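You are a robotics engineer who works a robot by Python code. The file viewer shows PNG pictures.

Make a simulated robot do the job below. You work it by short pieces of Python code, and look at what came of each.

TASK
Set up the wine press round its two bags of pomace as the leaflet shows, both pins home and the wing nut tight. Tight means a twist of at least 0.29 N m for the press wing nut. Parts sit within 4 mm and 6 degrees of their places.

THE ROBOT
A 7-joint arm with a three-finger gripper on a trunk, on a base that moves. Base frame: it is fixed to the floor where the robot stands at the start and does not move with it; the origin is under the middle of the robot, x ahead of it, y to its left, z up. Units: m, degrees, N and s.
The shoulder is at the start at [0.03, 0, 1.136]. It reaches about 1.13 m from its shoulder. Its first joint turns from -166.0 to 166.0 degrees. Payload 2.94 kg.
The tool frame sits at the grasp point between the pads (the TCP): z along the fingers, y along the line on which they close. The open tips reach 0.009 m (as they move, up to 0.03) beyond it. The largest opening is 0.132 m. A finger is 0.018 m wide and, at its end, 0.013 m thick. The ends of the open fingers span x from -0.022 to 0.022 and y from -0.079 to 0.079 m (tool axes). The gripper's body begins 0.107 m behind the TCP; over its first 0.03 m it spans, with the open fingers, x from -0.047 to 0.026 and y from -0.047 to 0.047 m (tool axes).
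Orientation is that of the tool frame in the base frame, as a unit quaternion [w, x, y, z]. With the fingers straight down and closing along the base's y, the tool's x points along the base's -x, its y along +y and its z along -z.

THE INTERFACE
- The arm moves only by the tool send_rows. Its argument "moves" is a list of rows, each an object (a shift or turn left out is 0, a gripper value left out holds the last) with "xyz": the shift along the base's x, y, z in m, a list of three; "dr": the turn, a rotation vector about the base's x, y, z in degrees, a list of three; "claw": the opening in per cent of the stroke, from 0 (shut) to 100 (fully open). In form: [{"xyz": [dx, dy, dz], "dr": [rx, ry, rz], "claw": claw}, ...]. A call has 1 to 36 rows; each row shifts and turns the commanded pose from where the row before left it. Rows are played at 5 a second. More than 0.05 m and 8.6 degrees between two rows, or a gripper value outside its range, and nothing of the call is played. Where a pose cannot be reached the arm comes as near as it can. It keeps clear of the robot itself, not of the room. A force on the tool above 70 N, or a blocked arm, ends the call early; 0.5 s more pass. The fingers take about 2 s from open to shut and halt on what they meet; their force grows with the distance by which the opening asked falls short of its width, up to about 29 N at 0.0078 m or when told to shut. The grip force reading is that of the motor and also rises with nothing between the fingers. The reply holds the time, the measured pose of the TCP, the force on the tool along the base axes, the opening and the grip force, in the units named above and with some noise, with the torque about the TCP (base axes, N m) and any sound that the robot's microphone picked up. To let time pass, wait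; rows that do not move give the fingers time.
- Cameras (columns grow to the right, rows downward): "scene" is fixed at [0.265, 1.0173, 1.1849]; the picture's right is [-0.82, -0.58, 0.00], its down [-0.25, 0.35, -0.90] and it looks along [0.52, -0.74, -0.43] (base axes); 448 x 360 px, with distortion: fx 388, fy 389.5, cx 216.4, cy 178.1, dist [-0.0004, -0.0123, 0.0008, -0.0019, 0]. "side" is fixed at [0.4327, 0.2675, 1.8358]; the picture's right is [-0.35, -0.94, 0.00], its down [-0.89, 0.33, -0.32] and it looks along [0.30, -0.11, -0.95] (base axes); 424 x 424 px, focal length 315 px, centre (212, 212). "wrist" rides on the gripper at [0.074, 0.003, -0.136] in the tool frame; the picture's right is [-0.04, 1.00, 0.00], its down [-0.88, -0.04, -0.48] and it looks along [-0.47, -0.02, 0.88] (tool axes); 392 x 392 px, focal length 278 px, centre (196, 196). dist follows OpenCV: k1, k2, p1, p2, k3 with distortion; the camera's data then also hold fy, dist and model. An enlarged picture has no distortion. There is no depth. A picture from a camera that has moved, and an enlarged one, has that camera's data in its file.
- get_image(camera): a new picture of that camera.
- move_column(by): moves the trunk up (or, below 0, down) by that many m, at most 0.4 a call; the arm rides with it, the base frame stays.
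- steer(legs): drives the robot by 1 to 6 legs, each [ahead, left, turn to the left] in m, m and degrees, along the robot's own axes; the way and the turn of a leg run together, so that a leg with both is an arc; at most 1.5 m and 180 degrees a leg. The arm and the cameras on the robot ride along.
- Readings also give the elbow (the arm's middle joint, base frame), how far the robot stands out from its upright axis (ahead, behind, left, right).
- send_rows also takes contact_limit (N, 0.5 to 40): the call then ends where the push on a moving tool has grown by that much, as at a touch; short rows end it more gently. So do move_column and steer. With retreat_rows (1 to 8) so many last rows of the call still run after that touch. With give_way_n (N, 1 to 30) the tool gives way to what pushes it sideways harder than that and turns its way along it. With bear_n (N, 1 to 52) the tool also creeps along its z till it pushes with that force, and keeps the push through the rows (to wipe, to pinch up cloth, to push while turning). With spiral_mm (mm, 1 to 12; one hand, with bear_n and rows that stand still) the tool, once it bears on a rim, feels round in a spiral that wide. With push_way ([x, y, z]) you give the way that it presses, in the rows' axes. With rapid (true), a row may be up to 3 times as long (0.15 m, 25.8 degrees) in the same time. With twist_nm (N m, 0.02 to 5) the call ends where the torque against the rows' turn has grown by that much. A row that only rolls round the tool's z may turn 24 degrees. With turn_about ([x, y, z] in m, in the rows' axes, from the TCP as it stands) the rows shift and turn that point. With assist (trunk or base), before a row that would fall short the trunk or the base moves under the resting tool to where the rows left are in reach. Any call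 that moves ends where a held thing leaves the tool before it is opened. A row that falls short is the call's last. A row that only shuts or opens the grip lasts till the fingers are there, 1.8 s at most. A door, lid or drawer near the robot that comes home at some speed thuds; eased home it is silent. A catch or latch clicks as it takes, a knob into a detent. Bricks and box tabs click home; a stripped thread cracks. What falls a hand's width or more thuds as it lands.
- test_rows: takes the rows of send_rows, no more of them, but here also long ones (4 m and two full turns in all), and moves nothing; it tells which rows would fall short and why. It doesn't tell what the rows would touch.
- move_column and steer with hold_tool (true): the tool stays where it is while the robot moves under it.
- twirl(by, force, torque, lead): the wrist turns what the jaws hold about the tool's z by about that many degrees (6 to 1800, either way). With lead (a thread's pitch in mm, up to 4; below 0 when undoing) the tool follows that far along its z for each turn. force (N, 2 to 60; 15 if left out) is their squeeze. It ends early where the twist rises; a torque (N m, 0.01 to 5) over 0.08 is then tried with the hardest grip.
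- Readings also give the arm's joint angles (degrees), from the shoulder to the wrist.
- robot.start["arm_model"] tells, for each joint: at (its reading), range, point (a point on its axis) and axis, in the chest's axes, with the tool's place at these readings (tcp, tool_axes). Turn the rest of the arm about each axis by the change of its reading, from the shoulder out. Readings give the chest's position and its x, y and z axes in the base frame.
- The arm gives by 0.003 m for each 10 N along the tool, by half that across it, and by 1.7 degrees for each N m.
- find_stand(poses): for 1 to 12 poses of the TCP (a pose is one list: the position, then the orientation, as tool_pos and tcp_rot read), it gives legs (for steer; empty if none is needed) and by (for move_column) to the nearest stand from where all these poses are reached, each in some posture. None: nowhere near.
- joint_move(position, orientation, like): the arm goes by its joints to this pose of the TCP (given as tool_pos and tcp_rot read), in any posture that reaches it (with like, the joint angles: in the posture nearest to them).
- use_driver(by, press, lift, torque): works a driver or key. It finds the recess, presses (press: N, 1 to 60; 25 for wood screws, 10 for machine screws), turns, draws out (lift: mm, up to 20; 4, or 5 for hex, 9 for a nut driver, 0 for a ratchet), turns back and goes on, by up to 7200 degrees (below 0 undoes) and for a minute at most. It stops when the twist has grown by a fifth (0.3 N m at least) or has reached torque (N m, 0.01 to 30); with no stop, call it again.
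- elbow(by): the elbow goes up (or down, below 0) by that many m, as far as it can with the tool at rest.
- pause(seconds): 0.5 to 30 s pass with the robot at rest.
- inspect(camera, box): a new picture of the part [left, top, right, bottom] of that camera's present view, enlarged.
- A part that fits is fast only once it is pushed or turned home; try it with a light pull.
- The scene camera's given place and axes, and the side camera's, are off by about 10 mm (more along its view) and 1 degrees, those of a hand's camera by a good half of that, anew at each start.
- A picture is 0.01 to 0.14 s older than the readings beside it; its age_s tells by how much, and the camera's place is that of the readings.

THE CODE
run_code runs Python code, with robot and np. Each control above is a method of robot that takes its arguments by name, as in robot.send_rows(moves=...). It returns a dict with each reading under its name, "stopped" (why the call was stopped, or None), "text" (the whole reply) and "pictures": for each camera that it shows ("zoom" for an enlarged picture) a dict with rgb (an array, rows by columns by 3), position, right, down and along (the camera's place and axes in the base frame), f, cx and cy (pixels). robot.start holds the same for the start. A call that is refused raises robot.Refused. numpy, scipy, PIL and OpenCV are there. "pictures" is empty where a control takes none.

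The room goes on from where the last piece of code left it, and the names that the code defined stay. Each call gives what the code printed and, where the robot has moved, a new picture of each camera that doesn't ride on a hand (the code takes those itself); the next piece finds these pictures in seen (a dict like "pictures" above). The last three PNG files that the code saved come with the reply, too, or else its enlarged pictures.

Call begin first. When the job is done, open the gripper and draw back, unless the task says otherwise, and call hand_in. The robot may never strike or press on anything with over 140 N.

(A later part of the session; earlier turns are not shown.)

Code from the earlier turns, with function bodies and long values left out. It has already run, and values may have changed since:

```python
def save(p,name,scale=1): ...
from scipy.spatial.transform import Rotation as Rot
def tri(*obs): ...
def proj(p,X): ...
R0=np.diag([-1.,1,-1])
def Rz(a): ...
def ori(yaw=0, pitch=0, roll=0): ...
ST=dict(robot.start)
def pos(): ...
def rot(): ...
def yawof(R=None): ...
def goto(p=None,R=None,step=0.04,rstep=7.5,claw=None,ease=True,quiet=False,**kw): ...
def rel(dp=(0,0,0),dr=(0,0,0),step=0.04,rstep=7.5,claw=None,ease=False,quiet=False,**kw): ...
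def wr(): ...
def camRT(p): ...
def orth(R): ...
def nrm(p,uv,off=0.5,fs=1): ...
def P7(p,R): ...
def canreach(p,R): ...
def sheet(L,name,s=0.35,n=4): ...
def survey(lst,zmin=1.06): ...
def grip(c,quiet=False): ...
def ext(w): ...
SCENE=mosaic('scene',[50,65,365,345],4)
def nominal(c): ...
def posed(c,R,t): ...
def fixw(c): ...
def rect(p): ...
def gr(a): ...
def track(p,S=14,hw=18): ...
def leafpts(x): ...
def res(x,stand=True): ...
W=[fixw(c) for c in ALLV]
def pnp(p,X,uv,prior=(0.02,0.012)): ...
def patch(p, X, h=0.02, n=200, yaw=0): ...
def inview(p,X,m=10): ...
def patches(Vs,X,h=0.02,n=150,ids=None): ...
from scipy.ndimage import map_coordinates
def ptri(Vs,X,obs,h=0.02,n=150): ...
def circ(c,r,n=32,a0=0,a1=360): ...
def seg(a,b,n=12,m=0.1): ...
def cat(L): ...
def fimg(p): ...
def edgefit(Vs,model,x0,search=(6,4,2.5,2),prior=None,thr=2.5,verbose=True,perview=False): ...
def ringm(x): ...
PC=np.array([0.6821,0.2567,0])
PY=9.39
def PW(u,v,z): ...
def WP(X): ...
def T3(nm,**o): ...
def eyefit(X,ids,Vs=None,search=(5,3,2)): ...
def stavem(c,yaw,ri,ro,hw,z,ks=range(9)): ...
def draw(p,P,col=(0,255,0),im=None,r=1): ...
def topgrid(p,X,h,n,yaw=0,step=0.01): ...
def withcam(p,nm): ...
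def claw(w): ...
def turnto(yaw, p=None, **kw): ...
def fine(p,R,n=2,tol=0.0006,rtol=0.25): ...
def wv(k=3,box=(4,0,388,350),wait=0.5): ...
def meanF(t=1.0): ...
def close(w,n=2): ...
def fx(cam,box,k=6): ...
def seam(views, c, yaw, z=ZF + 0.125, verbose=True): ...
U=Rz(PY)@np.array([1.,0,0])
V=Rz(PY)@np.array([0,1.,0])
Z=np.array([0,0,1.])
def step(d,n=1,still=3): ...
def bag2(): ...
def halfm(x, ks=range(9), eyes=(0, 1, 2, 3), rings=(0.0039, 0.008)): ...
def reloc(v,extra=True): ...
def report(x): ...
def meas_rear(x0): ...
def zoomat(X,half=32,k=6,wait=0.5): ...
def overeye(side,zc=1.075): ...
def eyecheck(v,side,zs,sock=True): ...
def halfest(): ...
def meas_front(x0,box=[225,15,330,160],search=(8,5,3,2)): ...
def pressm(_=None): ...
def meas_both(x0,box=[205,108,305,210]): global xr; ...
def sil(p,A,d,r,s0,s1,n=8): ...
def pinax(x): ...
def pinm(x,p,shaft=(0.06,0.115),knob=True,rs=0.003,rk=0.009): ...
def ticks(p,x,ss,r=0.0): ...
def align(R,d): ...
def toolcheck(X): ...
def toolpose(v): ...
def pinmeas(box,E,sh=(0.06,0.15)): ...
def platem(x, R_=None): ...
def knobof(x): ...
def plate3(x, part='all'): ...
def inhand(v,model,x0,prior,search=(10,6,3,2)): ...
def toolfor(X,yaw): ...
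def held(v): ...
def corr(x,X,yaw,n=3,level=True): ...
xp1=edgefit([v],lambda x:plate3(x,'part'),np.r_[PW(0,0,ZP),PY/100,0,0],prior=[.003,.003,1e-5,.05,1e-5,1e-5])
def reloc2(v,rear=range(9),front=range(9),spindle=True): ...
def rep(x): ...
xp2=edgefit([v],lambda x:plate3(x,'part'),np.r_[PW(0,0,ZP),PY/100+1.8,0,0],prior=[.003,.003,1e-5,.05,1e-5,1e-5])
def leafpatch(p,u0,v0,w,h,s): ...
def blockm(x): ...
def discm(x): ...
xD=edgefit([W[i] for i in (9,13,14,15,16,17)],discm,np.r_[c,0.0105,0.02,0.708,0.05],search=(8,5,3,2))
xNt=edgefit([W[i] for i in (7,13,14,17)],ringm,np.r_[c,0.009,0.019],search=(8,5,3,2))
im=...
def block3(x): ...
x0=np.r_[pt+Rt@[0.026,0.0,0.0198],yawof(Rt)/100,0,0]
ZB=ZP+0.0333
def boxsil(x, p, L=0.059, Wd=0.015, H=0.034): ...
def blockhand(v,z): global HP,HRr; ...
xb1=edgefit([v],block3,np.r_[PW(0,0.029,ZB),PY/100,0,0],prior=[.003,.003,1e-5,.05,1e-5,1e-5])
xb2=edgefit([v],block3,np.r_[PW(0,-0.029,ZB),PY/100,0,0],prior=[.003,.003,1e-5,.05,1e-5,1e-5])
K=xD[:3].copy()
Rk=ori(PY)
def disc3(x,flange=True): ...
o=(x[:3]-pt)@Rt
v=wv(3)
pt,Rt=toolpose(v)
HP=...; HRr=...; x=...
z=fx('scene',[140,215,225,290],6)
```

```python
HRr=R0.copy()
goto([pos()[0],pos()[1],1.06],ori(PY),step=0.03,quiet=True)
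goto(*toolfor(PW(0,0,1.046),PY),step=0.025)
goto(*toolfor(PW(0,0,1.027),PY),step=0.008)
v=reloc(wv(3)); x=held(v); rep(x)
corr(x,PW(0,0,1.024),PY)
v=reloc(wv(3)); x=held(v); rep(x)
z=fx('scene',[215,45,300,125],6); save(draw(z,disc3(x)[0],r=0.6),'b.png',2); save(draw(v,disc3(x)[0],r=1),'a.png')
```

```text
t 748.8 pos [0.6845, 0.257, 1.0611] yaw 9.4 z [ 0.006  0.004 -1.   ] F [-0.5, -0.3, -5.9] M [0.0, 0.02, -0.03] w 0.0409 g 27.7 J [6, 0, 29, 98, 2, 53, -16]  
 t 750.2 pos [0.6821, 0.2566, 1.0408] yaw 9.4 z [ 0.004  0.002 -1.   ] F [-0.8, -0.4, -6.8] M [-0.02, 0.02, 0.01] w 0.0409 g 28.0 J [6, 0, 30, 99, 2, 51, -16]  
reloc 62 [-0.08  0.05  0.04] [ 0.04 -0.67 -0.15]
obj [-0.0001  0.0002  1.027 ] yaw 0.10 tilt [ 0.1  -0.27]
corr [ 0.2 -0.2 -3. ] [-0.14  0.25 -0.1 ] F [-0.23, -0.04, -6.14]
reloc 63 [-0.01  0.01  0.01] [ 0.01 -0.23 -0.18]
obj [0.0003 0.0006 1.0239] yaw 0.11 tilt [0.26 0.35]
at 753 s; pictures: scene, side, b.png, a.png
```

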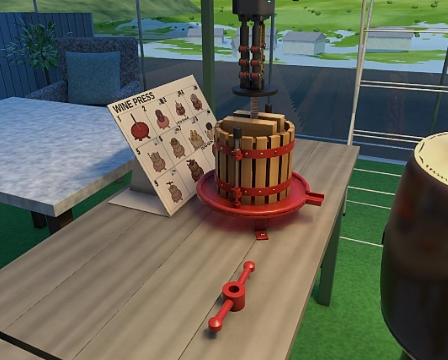

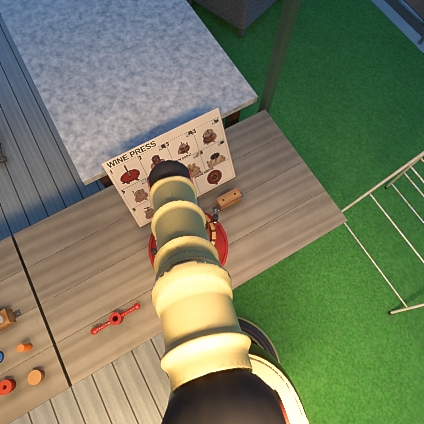

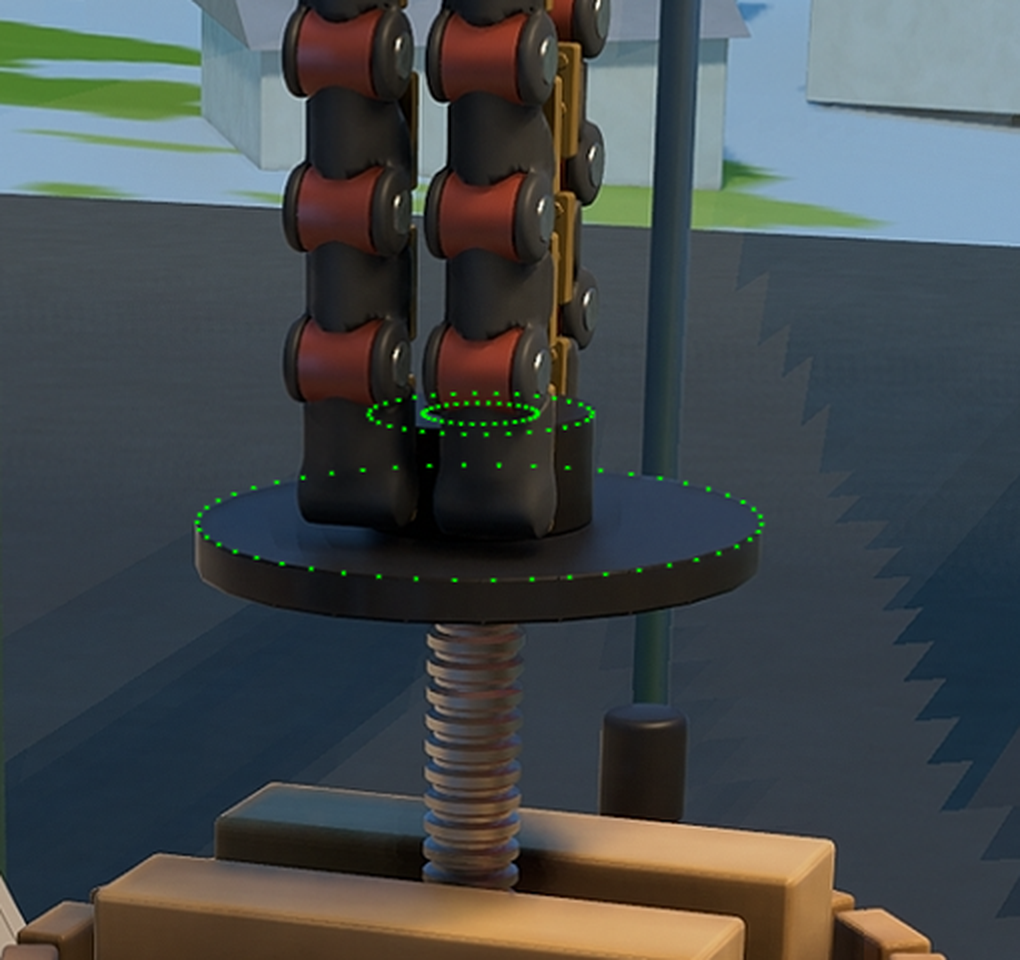

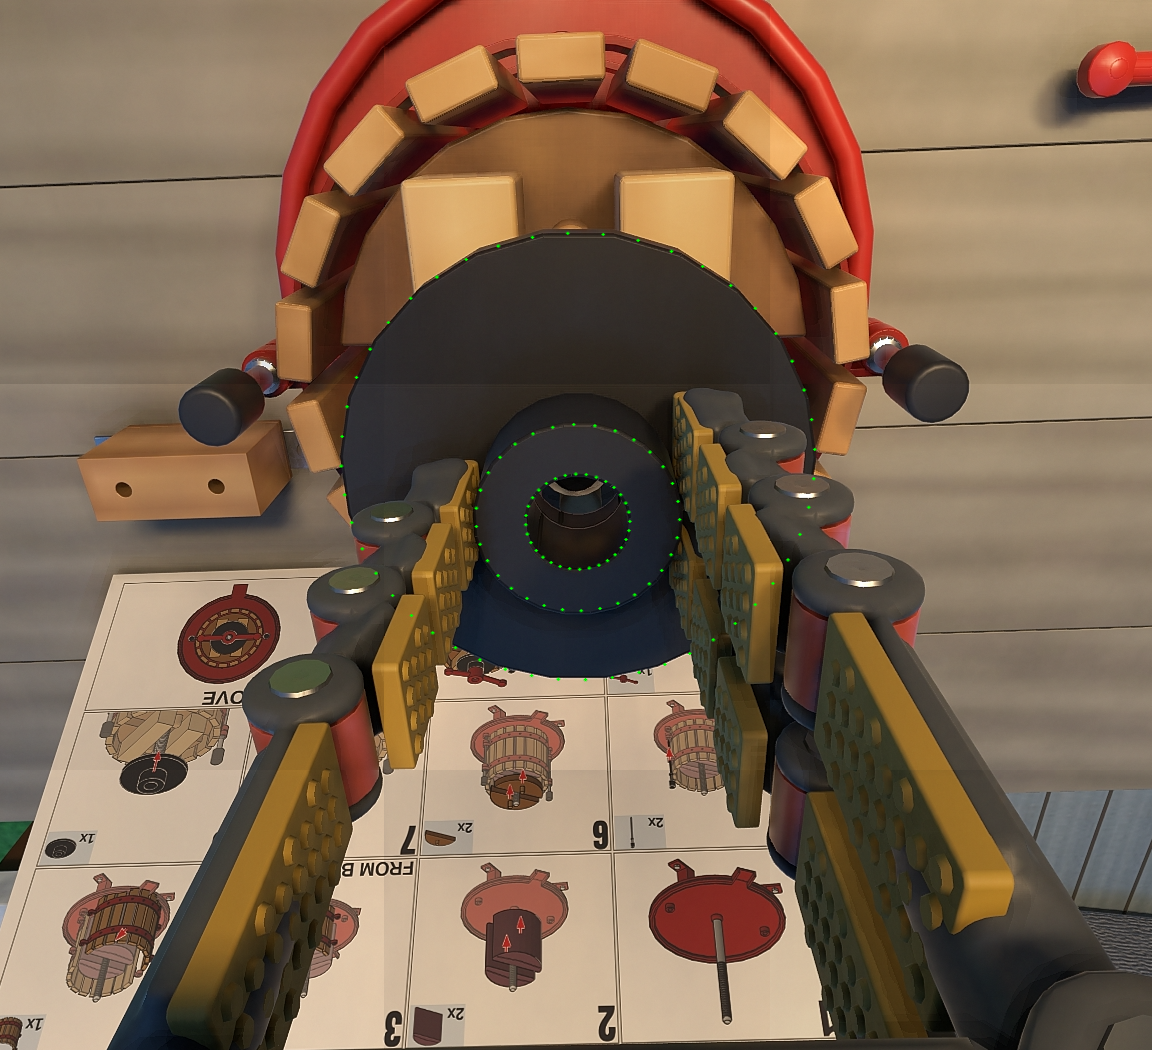

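```python
step(-0.0003*V-0.003*Z,2)
W0=np.array([0,0,-6.0]); ok=True
while pos()[2]>0.9637+0.0143+0.0065:
    F=step(-0.0045*Z,2)
    if np.linalg.norm(F-W0)>4: ok=False;break
v=reloc(wv(3)); x=held(v); rep(x)
if ok:
    step(-(WP(x[:3])[0]*U+WP(x[:3])[1]*V)*0.7,2)
    for i in range(12):
        F=step(-0.001*Z)
        if F[2]>-1: break
z=fx('scene',[205,70,305,150],6); save(z,'b.png',2); save(v,'a.png')
```

```text
[0.0018 0.0001 1.0342] F(u,v,z) [-0.05 -0.16 -6.15] M [ 0.02 -0.01 -0.02]
[ 0.0003 -0.0014  1.0307] F(u,v,z) [-0.17 -0.08 -6.27] M [ 0.01 -0.04 -0.01]
[ 0.001  -0.0006  1.0273] F(u,v,z) [ 0.31  0.04 -6.21] M [-0.01 -0.05 -0.04]
[ 0.0016 -0.0008  1.0218] F(u,v,z) [ 0.16 -0.05 -5.6 ] M [ 0.   -0.03  0.02]
[ 0.0017 -0.0009  1.0182] F(u,v,z) [ 0.02 -0.26 -6.05] M [-0.02 -0.05 -0.01]
[ 0.0012 -0.0011  1.0145] F(u,v,z) [ 0.25  0.09 -6.03] M [-0.05 -0.   -0.01]
[ 0.0011 -0.0006  1.0084] F(u,v,z) [-0.18  0.4  -6.25] M [ 0.01 -0.03  0.  ]
[0.0018 0.0008 1.0039] F(u,v,z) [ 0.2   0.45 -6.04] M [-0.04 -0.   -0.02]
[0.0023 0.0007 1.0002] F(u,v,z) [ 0.11  0.18 -6.02] M [ 0.01 -0.02  0.02]
[ 0.001  -0.0009  0.9959] F(u,v,z) [ 0.46 -0.05 -6.23] M [-0.01 -0.02  0.01]
[ 0.0006 -0.0005  0.9914] F(u,v,z) [ 0.05 -0.26 -5.87] M [ 0.   -0.03  0.02]
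[ 0.001  -0.0001  0.9857] F(u,v,z) [-0.19  0.11 -6.08] M [ 0.01 -0.    0.  ]
[ 0.0019 -0.0002  0.983 ] F(u,v,z) [-0.1  -0.03 -6.28] M [0.01 0.02 0.  ]
reloc 54 [ 0.1   0.02 -0.04] [-0.22 -0.31 -0.3 ]
obj [0.001  0.0001 0.9682] yaw 0.10 tilt [0.26 0.35]
[ 0.0017 -0.0007  0.9826] F(u,v,z) [-0.19 -0.09 -5.93] M [-0.02  0.    0.  ]
[ 0.0004 -0.0007  0.9813] F(u,v,z) [-0.31 -0.04 -5.3 ] M [-0.01 -0.02  0.  ]
[ 0.0008 -0.0006  0.9808] F(u,v,z) [-0.86  0.04 -3.91] M [-0.11 -0.01 -0.04]
[ 0.0008 -0.0008  0.9808] F(u,v,z) [ 0.11  0.82 -2.42] M [-0.11 -0.03  0.  ]
[ 0.     -0.0016  0.9801] F(u,v,z) [1.58 0.14 0.22] M [-0.17 -0.09  0.01]
at 772 s; pictures: scene, side, b.png, a.png
```

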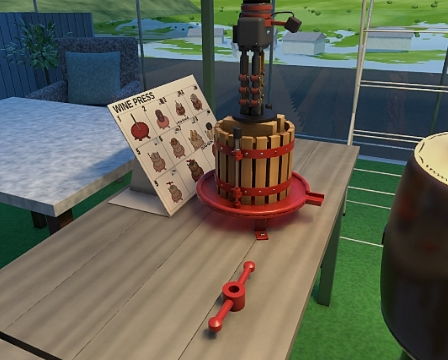

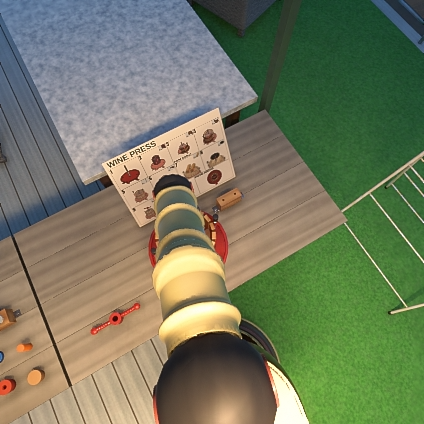

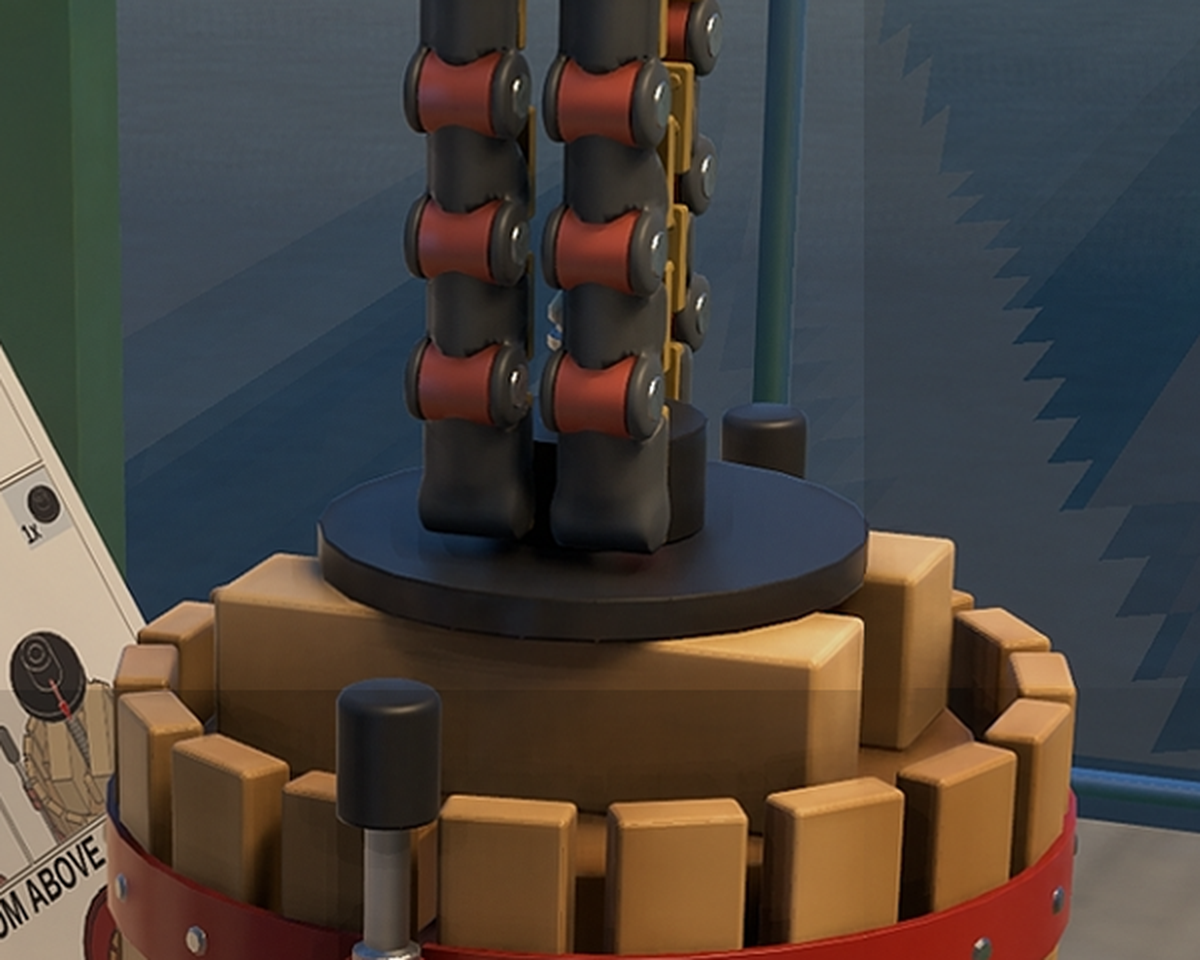

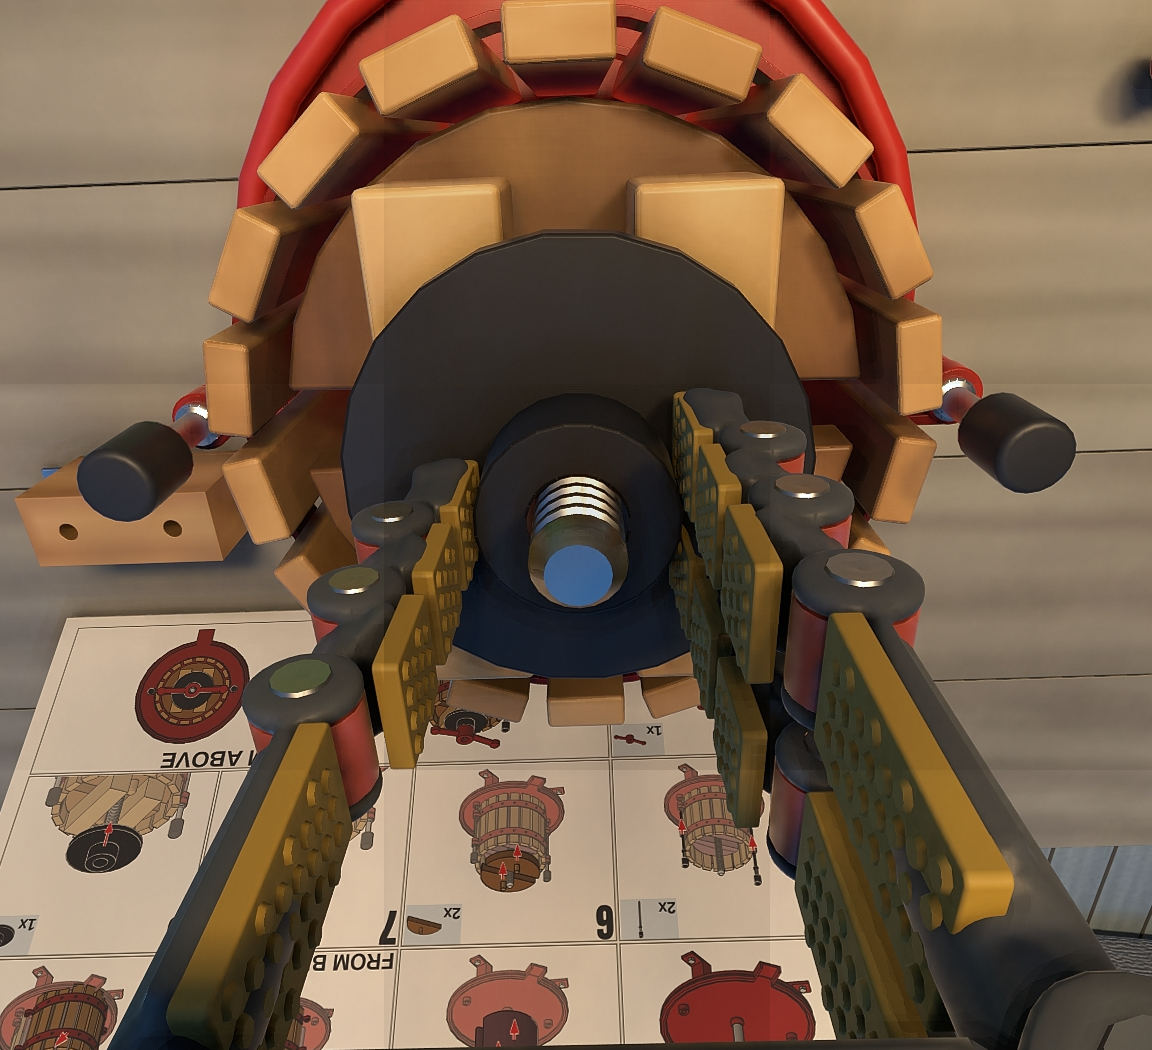

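```python
close(0.052)
rel([0,0,0.03],step=0.008); rel([0,0,0.06],step=0.02)
v=reloc(wv(3)); z=fx('scene',[215,85,300,150],6)
xd=edgefit([v,z],lambda x,k:disc3(x) if k==0 else (lambda P,T_:(P[32:],T_[32:]))(*disc3(x)),np.r_[PW(0,0,0.9645),0,0,0],prior=[.003,.003,.003,1e-5,.01,.01],perview=True); rep(xd)
save(draw(z,disc3(xd)[0],r=0.5),'b.png',2)
zz=withcam(SCENE,'scene'); hs=np.arange(0.89,0.98,0.0001); nrm_=np.cross(Z,PC-zz['position']); nrm_/=np.linalg.norm(nrm_)
q=proj(zz,PC+hs[:,None]*Z+nrm_*0.004); g=map_coordinates(zz['rgb'].astype(float).mean(2),[q[:,1]-.5,q[:,0]-.5],order=1); g-=g.mean()
ps=np.arange(0.003,0.007,0.00002); print('pitch',ps[np.argmax([abs((g*np.exp(2j*np.pi*hs/p_)).sum()) for p_ in ps])])
e1_,_=tri((W[14],*( (np.array([1276-900,581-450])/1.5+np.array(proj(W[14],xNt[:3])).astype(int)-150))),(W[17],553,12))
e2_,_=tri((W[14],*( (np.array([981-900,757-450])/1.5+np.array(proj(W[14],xNt[:3])).astype(int)-150))),(W[17],841,49))
print(e1_,e2_,(e1_+e2_)/2); dd=e2_-e1_; yN=np.degrees(np.arctan2(dd[1],dd[0])); print(yN)
K=xNt[:3].copy()
turnto(yN,[K[0]+0.03,K[1]-0.03,1.05]); goto([K[0],K[1],0.79],ori(yN),step=0.03,claw=claw(0.058))
v,pt,Rt=toolcheck(K); xn=edgefit([v],ringm,xNt,prior=[.003,.003,1e-5,1e-4,1e-4]); save(draw(v,np.vstack([ringm(xn)[0],[e1_,e2_]]),r=1),'a.png')
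```

```text
t 774.4 pos [0.6815, 0.2547, 0.9813] yaw 9.5 z [ 0.  0. -1.] F [-0.1, 0.0, -0.9] M [-0.02, 0.03, 0.01] w 0.0525 g 0.2 J [6, 4, 33, 99, 1, 44, -16]  ['mean force: [0.14, 0.64, -1.21]']
 t 775.8 pos [0.6818, 0.2566, 1.0085] yaw 9.6 z [-0.008 -0.003 -1.   ] F [0.5, -0.3, -0.2] M [-0.03, -0.02, 0.0] w 0.0525 g 0.1 J [6, 3, 32, 99, 1, 48, -16]  
 t 776.7 pos [0.6819, 0.2566, 1.0676] yaw 9.6 z [-0.004 -0.002 -1.   ] F [-0.5, -0.5, -0.6] M [0.02, -0.01, 0.0] w 0.0525 g 0.1 J [6, 0, 28, 98, 1, 55, -16]  
reloc 76 [ 0.02 -0.02 -0.02] [ 0.14 -0.22 -0.13]
fit [ 0.6808  0.2557  0.9671  0.     -0.0039 -0.0031] n 181 med px 0.54
obj [-0.0014 -0.0008  0.9671] yaw -9.39 tilt [-0.22 -0.18]
pitch 0.005040000000000005
[0.5578 0.4885 0.7279] [0.5301 0.6434 0.7291] [0.5439 0.566  0.7285]
100.14820388162988
 t 780.7 pos [0.5744, 0.5354, 1.0503] yaw 100.0 z [ 0.002 -0.01  -1.   ] F [-0.8, -0.6, -0.3] M [0.0, 0.01, 0.01] w 0.0525 g 0.0 J [-30, -6, 30, 105, 1, 51, -70]  
 t 783.7 pos [0.5427, 0.5667, 0.79] yaw 100.6 z [ 0.001  0.002 -1.   ] F [-0.6, 0.9, 0.4] M [0.0, 0.01, 0.0] w 0.0577 g 0.2 J [-36, 13, 46, 101, 4, 19, -67]  
in tool frame mm [ 1.3  0.1 59.5]
fit [0.544  0.5662 0.7311 0.0096 0.0199] n 67 med px 0.25
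at 784 s; pictures: scene, side, b.png, a.png
```

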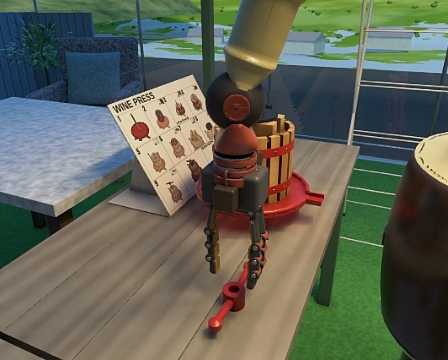

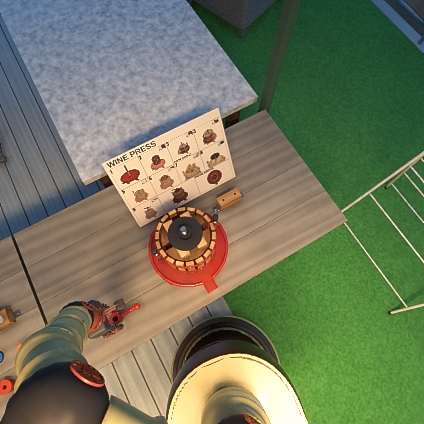

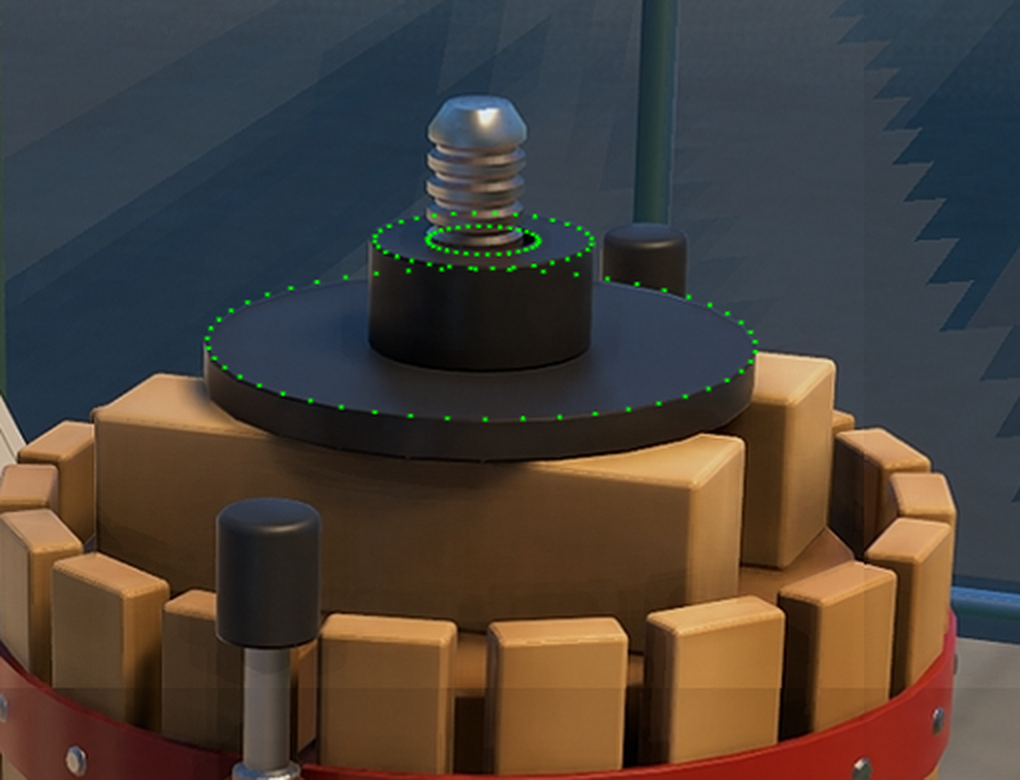

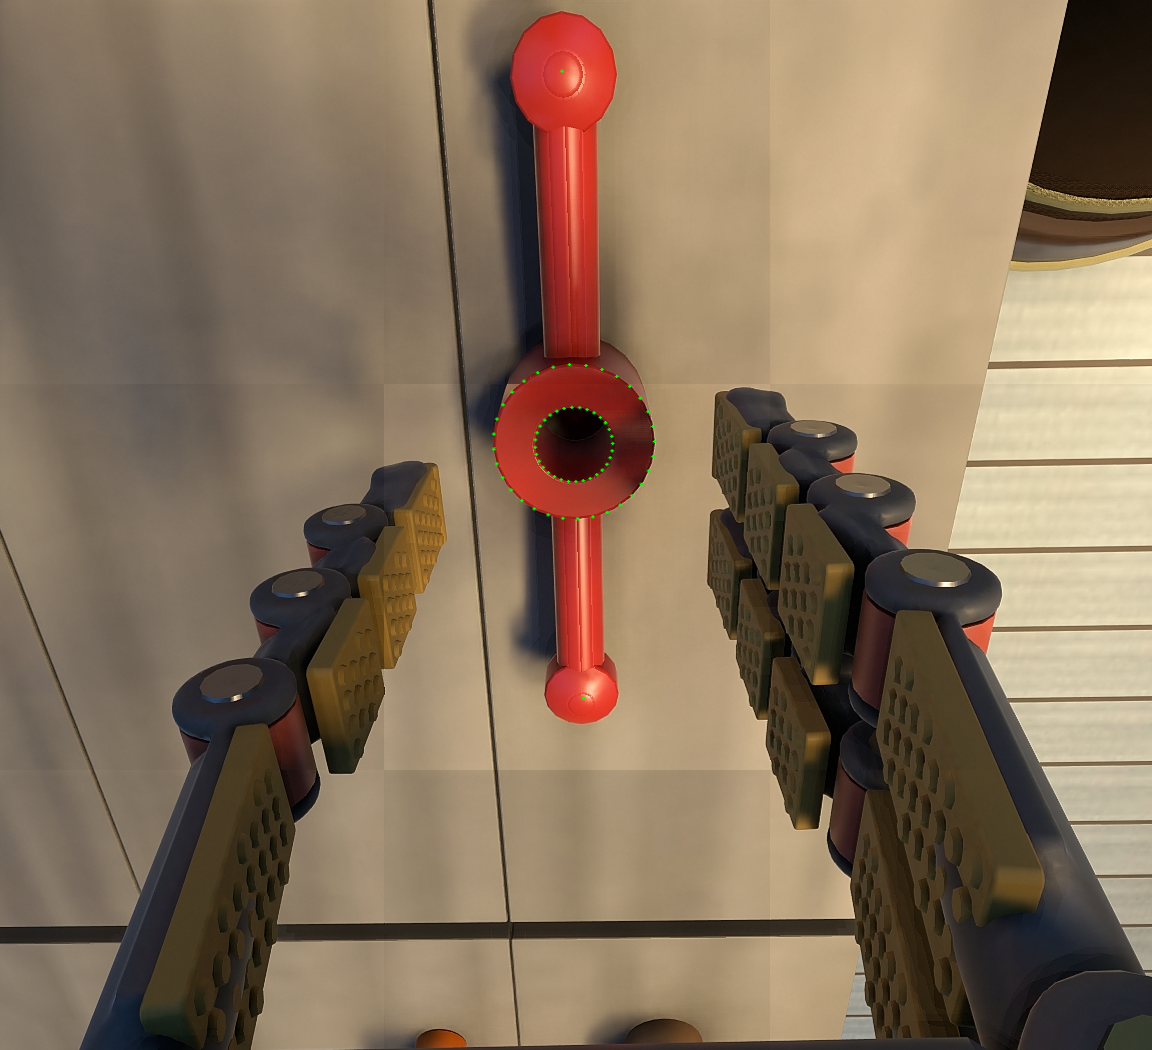

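```python
o=(xn[:3]-pt)@Rt
rel(Rt@(o-[0,0.0002,0.009]),dr=[0,0,yN-yawof(Rt)],step=0.01,ease=True)
close(0.044,1); close(0.0); print(meanF(0.5),ST['moment'])
rel([0,0,0.03],step=0.008); print(meanF(1),ST['moment'])
goto([pos()[0],pos()[1],1.06],ori(yN),step=0.03,quiet=True)
turnto(150,PW(0,0,1.06))
goto(PW(0,0,1.042),ori(150),step=0.008)
def nut3(x,p=None):
    L=[circ([0,0,0],0.0096),circ([0,0,0],0.0198)]
    P,T_=cat(L); R=Rz(x[3]*100)@Rot.from_rotvec([x[4],x[5],0]).as_matrix(); return P@R.T+x[:3],T_@R.T
v=reloc2(wv(3),(1,2,3,4,5,6,7,8),(0,7,8),spindle=False); pt,Rt=toolpose(v)
x,HP,HRr=inhand(v,nut3,np.r_[pt+Rt@[0,0.0002,0.009],yawof(Rt)/100,0,0],[0.002,0.002,0.001,1e-5,0.003,0.003],search=(8,5,3,2)); print(HP,Rot.from_matrix(R0@HRr).as_rotvec(degrees=True)); rep(x)
z=fx('scene',[205,45,305,150],6)
xb=edgefit([v,z],lambda x,k:cat([(lambda P,T_:(P[16:22],T_[16:22]))(*block3(x))]) if k==0 else (lambda P,T_:(np.r_[P[22:38],P[38:44]],np.r_[T_[22:38],T_[38:44]]))(*block3(x)),xb1+[0,0,0.002,0,0,0],prior=[.0005,.0005,.003,1e-3,1e-5,1e-5],perview=True); rep(xb)
save(draw(v,nut3(x)[0],r=1),'a.png'); save(draw(z,np.vstack([nut3(x)[0],block3(xb1)[0],circ(x[:3]-[0,0,0.0315],0.02)[0]]),r=0.5),'b.png',2)
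```

```text
t 786.4 pos [0.5434, 0.5667, 0.7419] yaw 100.0 z [ 0.005 -0.004 -1.   ] F [0.3, 0.4, 0.9] M [0.01, 0.0, 0.0] w 0.0577 g 0.0 J [-36, 19, 49, 97, 4, 15, -66]  
 t 787.5 pos [0.5432, 0.5661, 0.7406] yaw 99.9 z [ 0.001  0.002 -1.   ] F [0.3, -0.2, -0.1] M [0.01, 0.04, 0.04] w 0.0438 g 0.1 J [-36, 19, 49, 97, 5, 15, -68]  ['mean force: [0.1, 0.17, -0.03]']
 t 788.9 pos [0.5433, 0.566, 0.7408] yaw 99.9 z [ 0.001  0.002 -1.   ] F [-0.4, 0.7, -0.2] M [0.03, -0.05, 0.03] w 0.0387 g 27.9 J [-36, 19, 49, 97, 5, 15, -68]  ['mean force: [-0.31, 0.53, 0.06]']
[-0.74  0.78  0.26] [-0.03, -0.04, 0.0]
 t 790.7 pos [0.5431, 0.5672, 0.7711] yaw 99.9 z [-0.002  0.001 -1.   ] F [0.5, 0.2, -4.3] M [0.03, 0.02, 0.02] w 0.0387 g 27.2 J [-36, 15, 47, 100, 4, 18, -67]  
[-0.03  0.3  -4.1 ] [-0.01, 0.01, -0.01]
 t 797.4 pos [0.6853, 0.2549, 1.0614] yaw 149.7 z [-0.     0.006 -1.   ] F [0.7, 0.7, -4.7] M [0.01, 0.02, 0.02] w 0.0387 g 27.6 J [6, 0, 28, 98, 2, 53, -156]  
 t 799.1 pos [0.6803, 0.2583, 1.0419] yaw 150.3 z [ 0.002 -0.009 -1.   ] F [-0.2, -0.8, -4.2] M [0.0, -0.01, 0.01] w 0.0387 g 27.6 J [5, 1, 30, 99, 1, 51, -156]  
reloc2 [ 0.01  0.   -0.  ] [ 0.08  0.3  -0.71]
fit [ 0.6796  0.2572  1.0298  1.503   0.     -0.0003] n 65 med px 0.59
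[-0.0005  0.0005  0.011 ] [-0.3788 -0.3581 -0.0011]
obj [-0.0024  0.0009  1.0298] yaw 140.91 tilt [ 0.   -0.02]
fit [0.6785 0.2832 0.9372 0.096  0.     0.    ] n 32 med px 0.06
obj [0.0008 0.0267 0.9372] yaw 0.21 tilt [0. 0.]
at 800 s; pictures: scene, side, a.png, b.png
```

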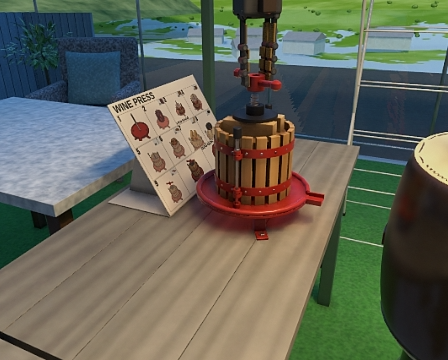

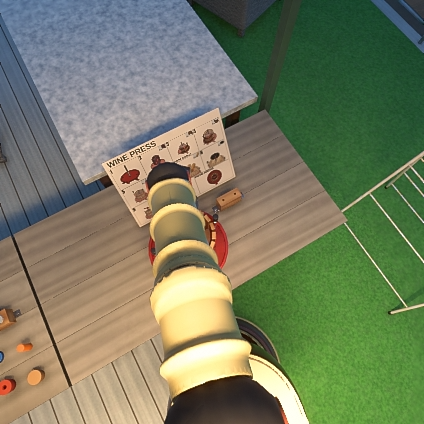

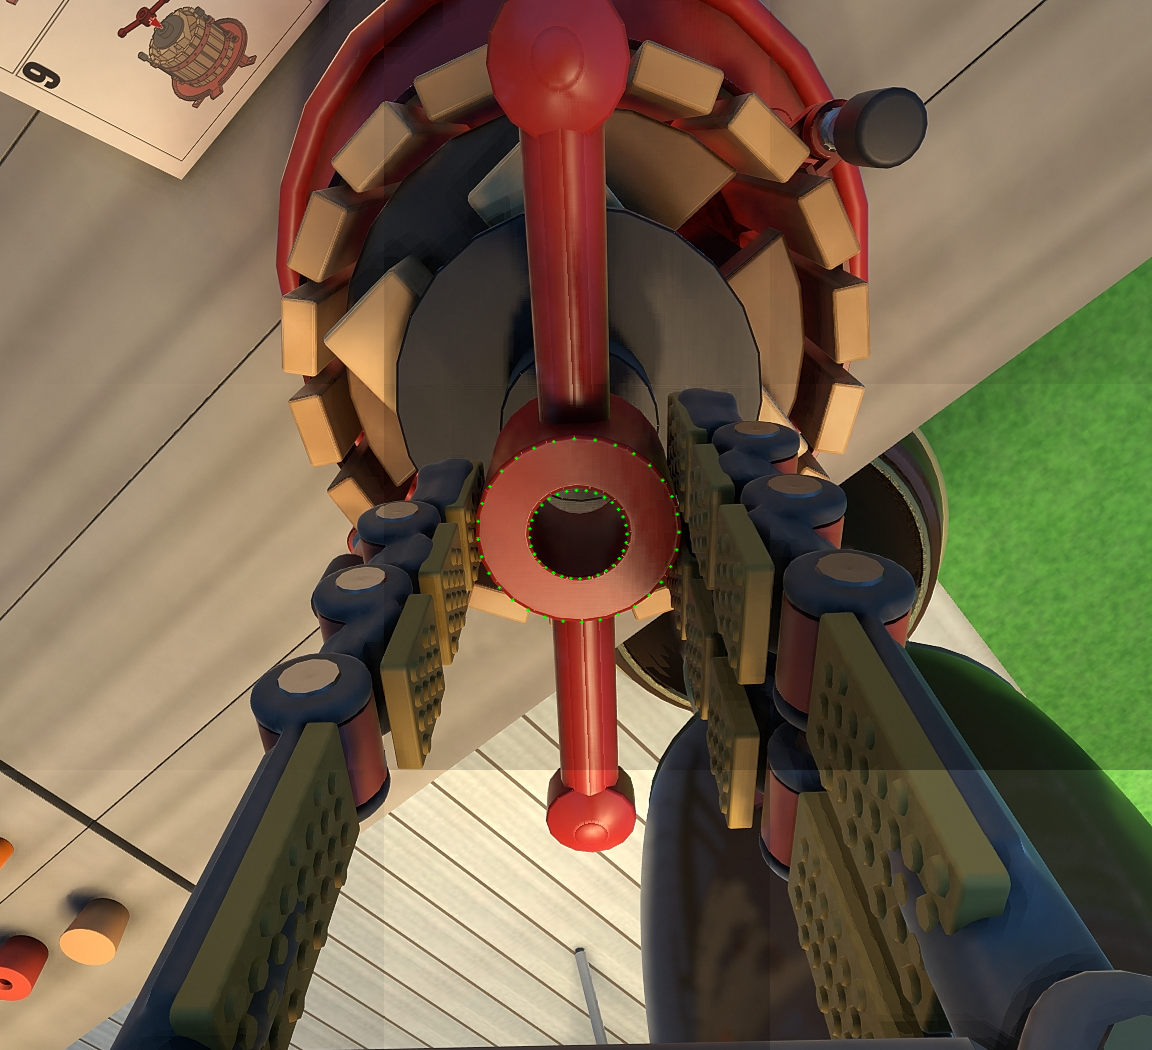

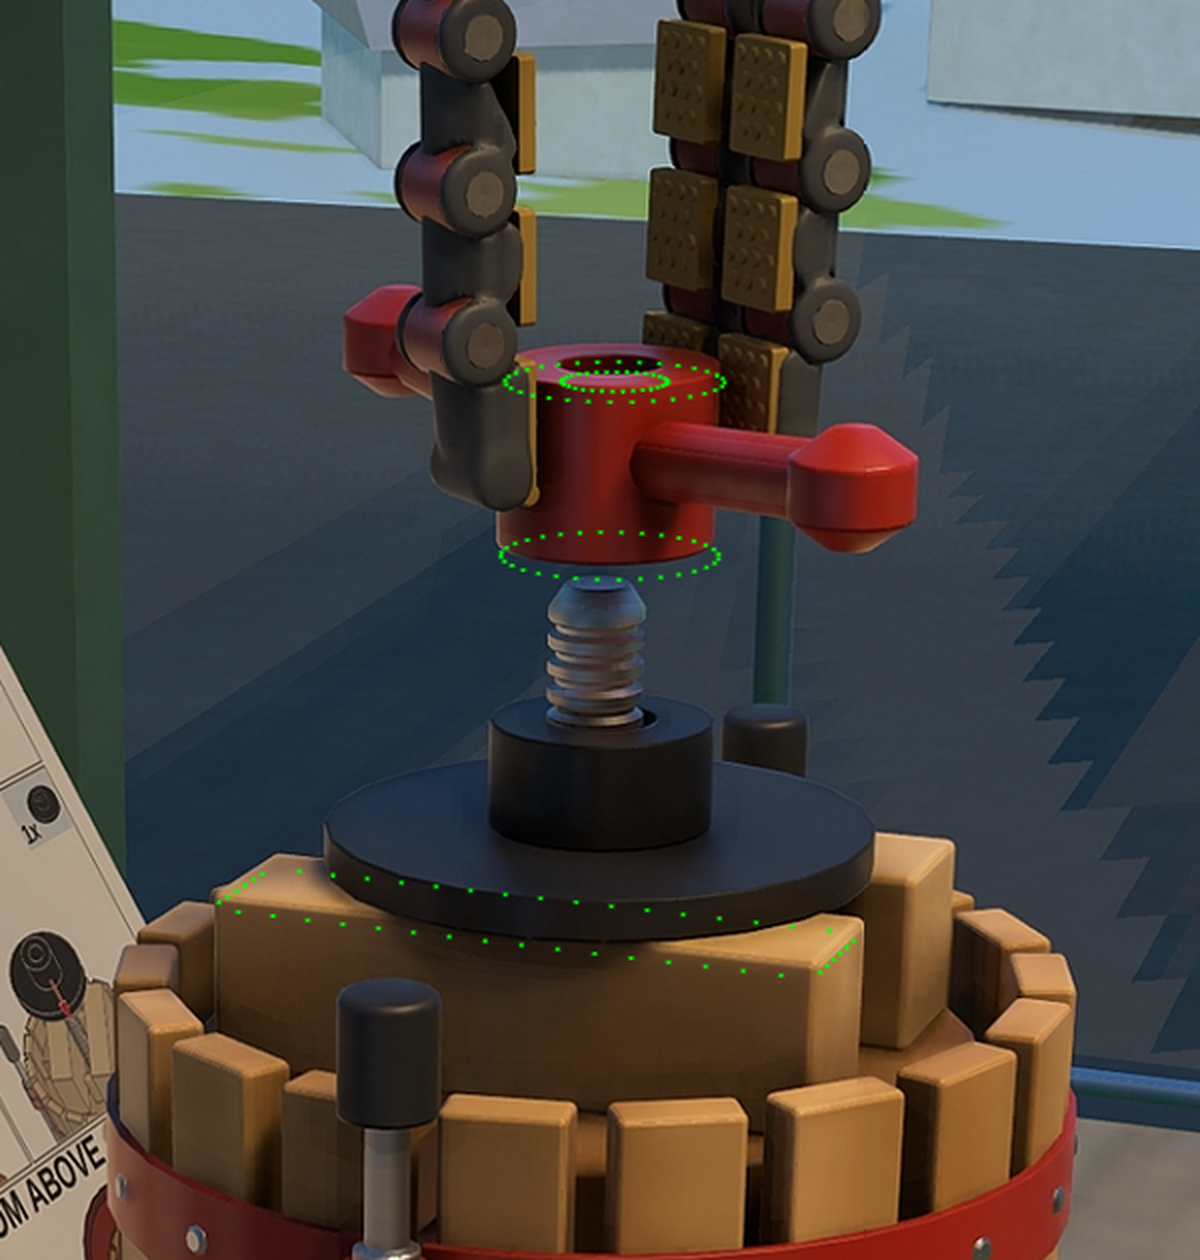

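```python
import inspect as _i
print(ST.keys())
print(pos(), yawof(), HP, HRr)
```

```text
dict_keys(['stopped', 'text', 't', 'tool_pos', 'tcp_rot', 'ft_force', 'mean force', 'moment', 'width', 'gripper_force', 'joint angles', 'elbow', 'trunk travel left (down, up)', 'robot x, y, heading', 'stands out', 'chest position', 'chest axes', 'pictures'])
[0.6799 0.2578 1.042 ] 150.34264681356007 [-0.0005  0.0005  0.011 ] [[-1.     -0.      0.0062]
 [ 0.      1.      0.0066]
 [-0.0062  0.0066 -1.    ]]
at 800 s; pictures: none, as the robot has not moved
```

```python
print(ST['text'])
R0=np.diag([-1.,1,-1])
print(rot().round(4))
v=wv(); s=fx('scene',[225,55,285,125],6); d=fx('side',[160,215,215,270],6)
save(v['rgb'],'a.png',1); save(s['rgb'],'b.png',2); save(d['rgb'],'c.png',2)
```

```text
t: 799.6
tool_pos: [0.6799, 0.2578, 1.042]
tcp_rot: [0.004, 0.967, -0.256, 0.002]
ft_force: [0.1, -0.5, -4.7]
mean force: [0.16, -0.24, -3.86]
moment: [-0.04, 0.0, 0.01]
width: 0.0387
gripper_force: 28.0
joint angles: [5.5, 0.5, 29.5, 99.4, 0.6, 50.8, -155.8]
elbow: [0.3442, 0.2681, 1.5365]
trunk travel left (down, up): [-0.203, 0.337]
robot x, y, heading: [0.1658, 0.2771, 0.3]
stands out: [0.602, 0.294, 0.314, 0.269]
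chest position: [0.1573, 0.3007, 1.1396]
chest axes: [[1.0, 0.007, 0.0057], [-0.0069, 0.9998, -0.0176], [-0.0058, 0.0176, 0.9998]]
[[ 0.869  -0.4948  0.0018]
 [-0.4948 -0.869  -0.0088]
 [ 0.0059  0.0067 -1.    ]]
at 800 s; pictures: scene, side, a.png, b.png, c.png
```

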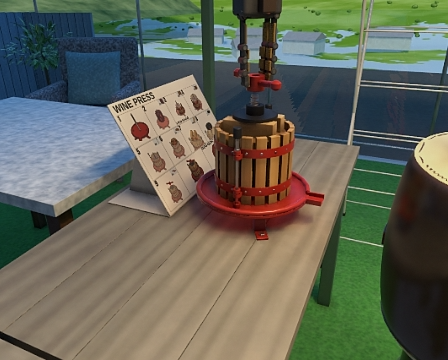

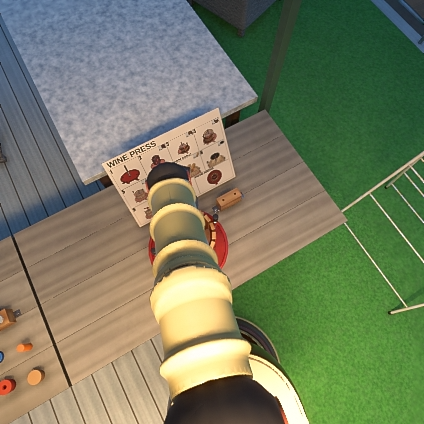

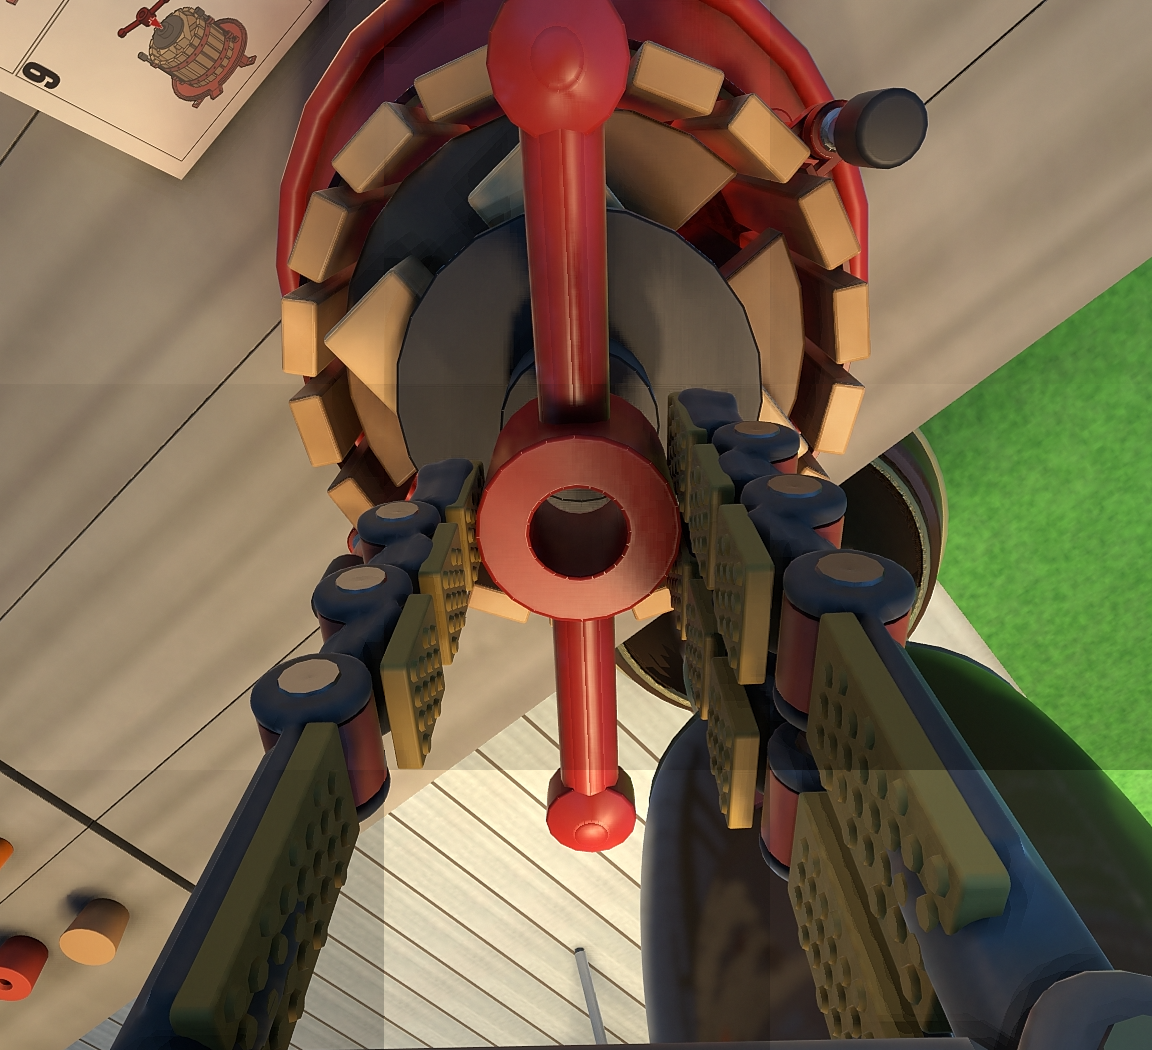

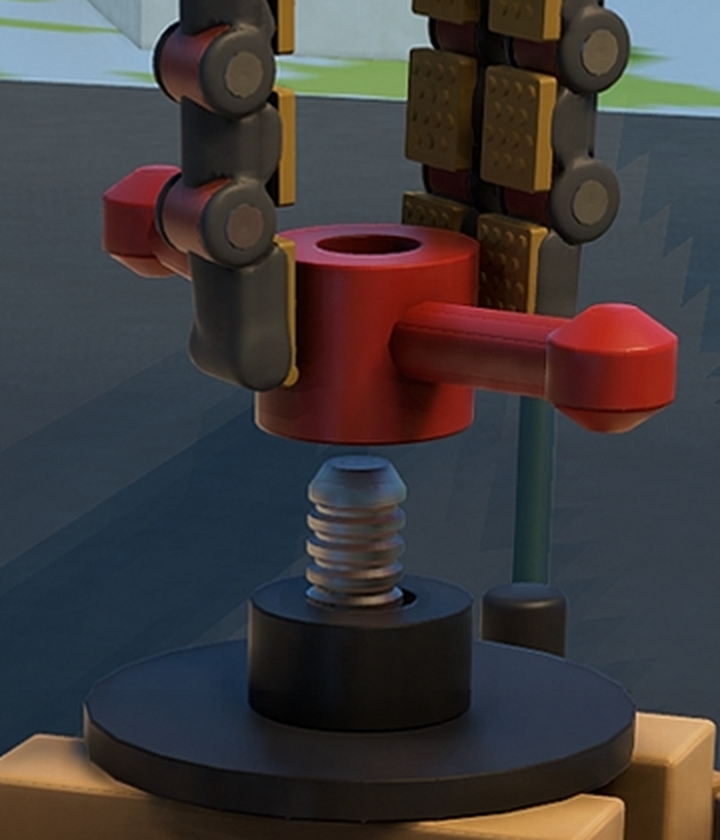

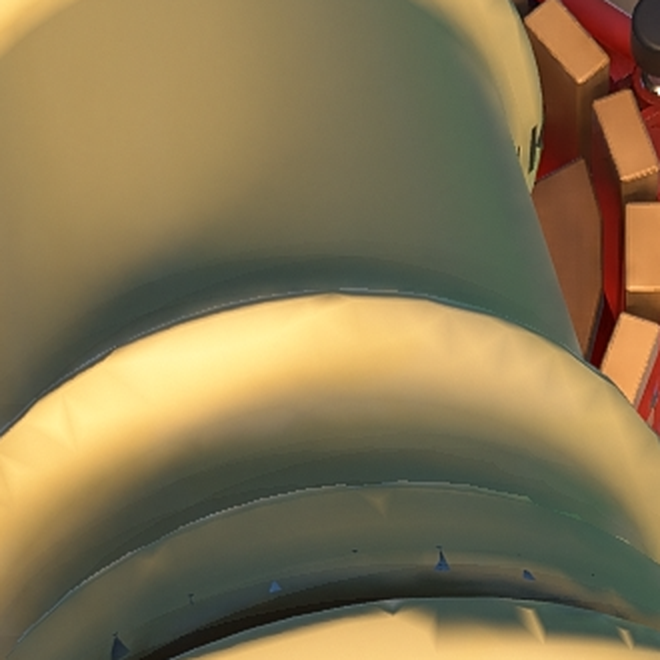

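```python
F0=meanF(1.5); print(F0, ST['moment'])
goto([PC[0],PC[1],1.0375],ori(150.3),step=0.003)
F1=meanF(1.0); print(F1,pos(),rot()[:,2].round(4))
v=wv(); s=fx('scene',[225,55,285,125],6)
def nutj(x,k):
    R=Rz(x[3]*100)@Rot.from_rotvec([x[4],x[5],0]).as_matrix()
    if k==0: P,T_=cat([circ([0,0,0],0.0096),circ([0,0,0],0.0198)])
    else:
        P1,T1=circ([0,0,0],0.0096); P2,T2=circ([0,0,-0.0315],0.0198); P3,T3=circ([0,0,0],0.0198)
        cam=np.array(s['position'])-x[:3]; cam[2]=0; cam/=np.linalg.norm(cam); cam=R.T@cam
        m2=(P2[:,:2]@cam[:2])>0.004
        P=np.r_[P1,P2[m2],P3]; T_=np.r_[T1,T2[m2],T3]
    return P@R.T+x[:3],T_@R.T
HP=np.array([0.0005,0.0003,0.0085]); HRr=R0.copy()
x0=held(v); print(x0)
xn=edgefit([v,s],nutj,x0,search=(10,6,3,2),prior=[0.005,0.005,0.005,0.001,0.01,0.01],perview=True)
pt,Rt=toolpose(v); print((xn[:3]-pt)@Rt, xn[:2]-PC[:2])
sp=np.r_[circ([PC[0],PC[1],0.9927],0.006)[0],circ([PC[0],PC[1],0.9667],0.009)[0]]
im=draw(s,nutj(xn,1)[0],r=0.6); im=draw(s,sp,(255,255,0),im,r=0.6); save(im,'b.png',2)
im=draw(v,nutj(xn,0)[0],r=1); im=draw(v,sp,(255,255,0),im,r=1); save(im[300:700,380:780],'a.png',2)
```

```text
[-0.08 -0.02 -4.04] [0.02, -0.01, 0.0]
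 t 802.7 pos [0.6822, 0.2563, 1.0361] yaw 150.2 z [-0.002 -0.001 -1.   ] F [-0.1, 0.4, -4.1] M [0.01, -0.02, 0.02] w 0.0387 g 27.9 J [6, 1, 30, 99, 1, 51, -156]  
[ 0.21 -0.1  -4.31] [0.6822 0.2561 1.0361] [-0.0024 -0.0014 -1.    ]
Traceback (most recent call last):
  File "code95", line 4, in <module>
    v=wv(); s=fx('scene',[225,55,285,125],6)
  File "code29", line 15, in wv
    def wv(k=3,box=(4,0,388,350),wait=0.5): return fixw(wm(k,box,wait))
                                                        ~~^^^^^^^^^^^^
  File "code10", line 4, in wm
    p=mosaic('wrist',list(box),k); p['tp']=pos(); p['tR']=rot(); p['J']=ST['joint angles']; return p
  File "code4", line 9, in mosaic
    f=F0[cam]*k; cx=(C[0]-x0)*k; cy=(C[1]-y0)*k
      ~~^^^^^
IndexError: only integers, slices (`:`), ellipsis (`...`), numpy.newaxis (`None`) and integer or boolean arrays are valid indices
at 804 s; pictures: scene, side
```

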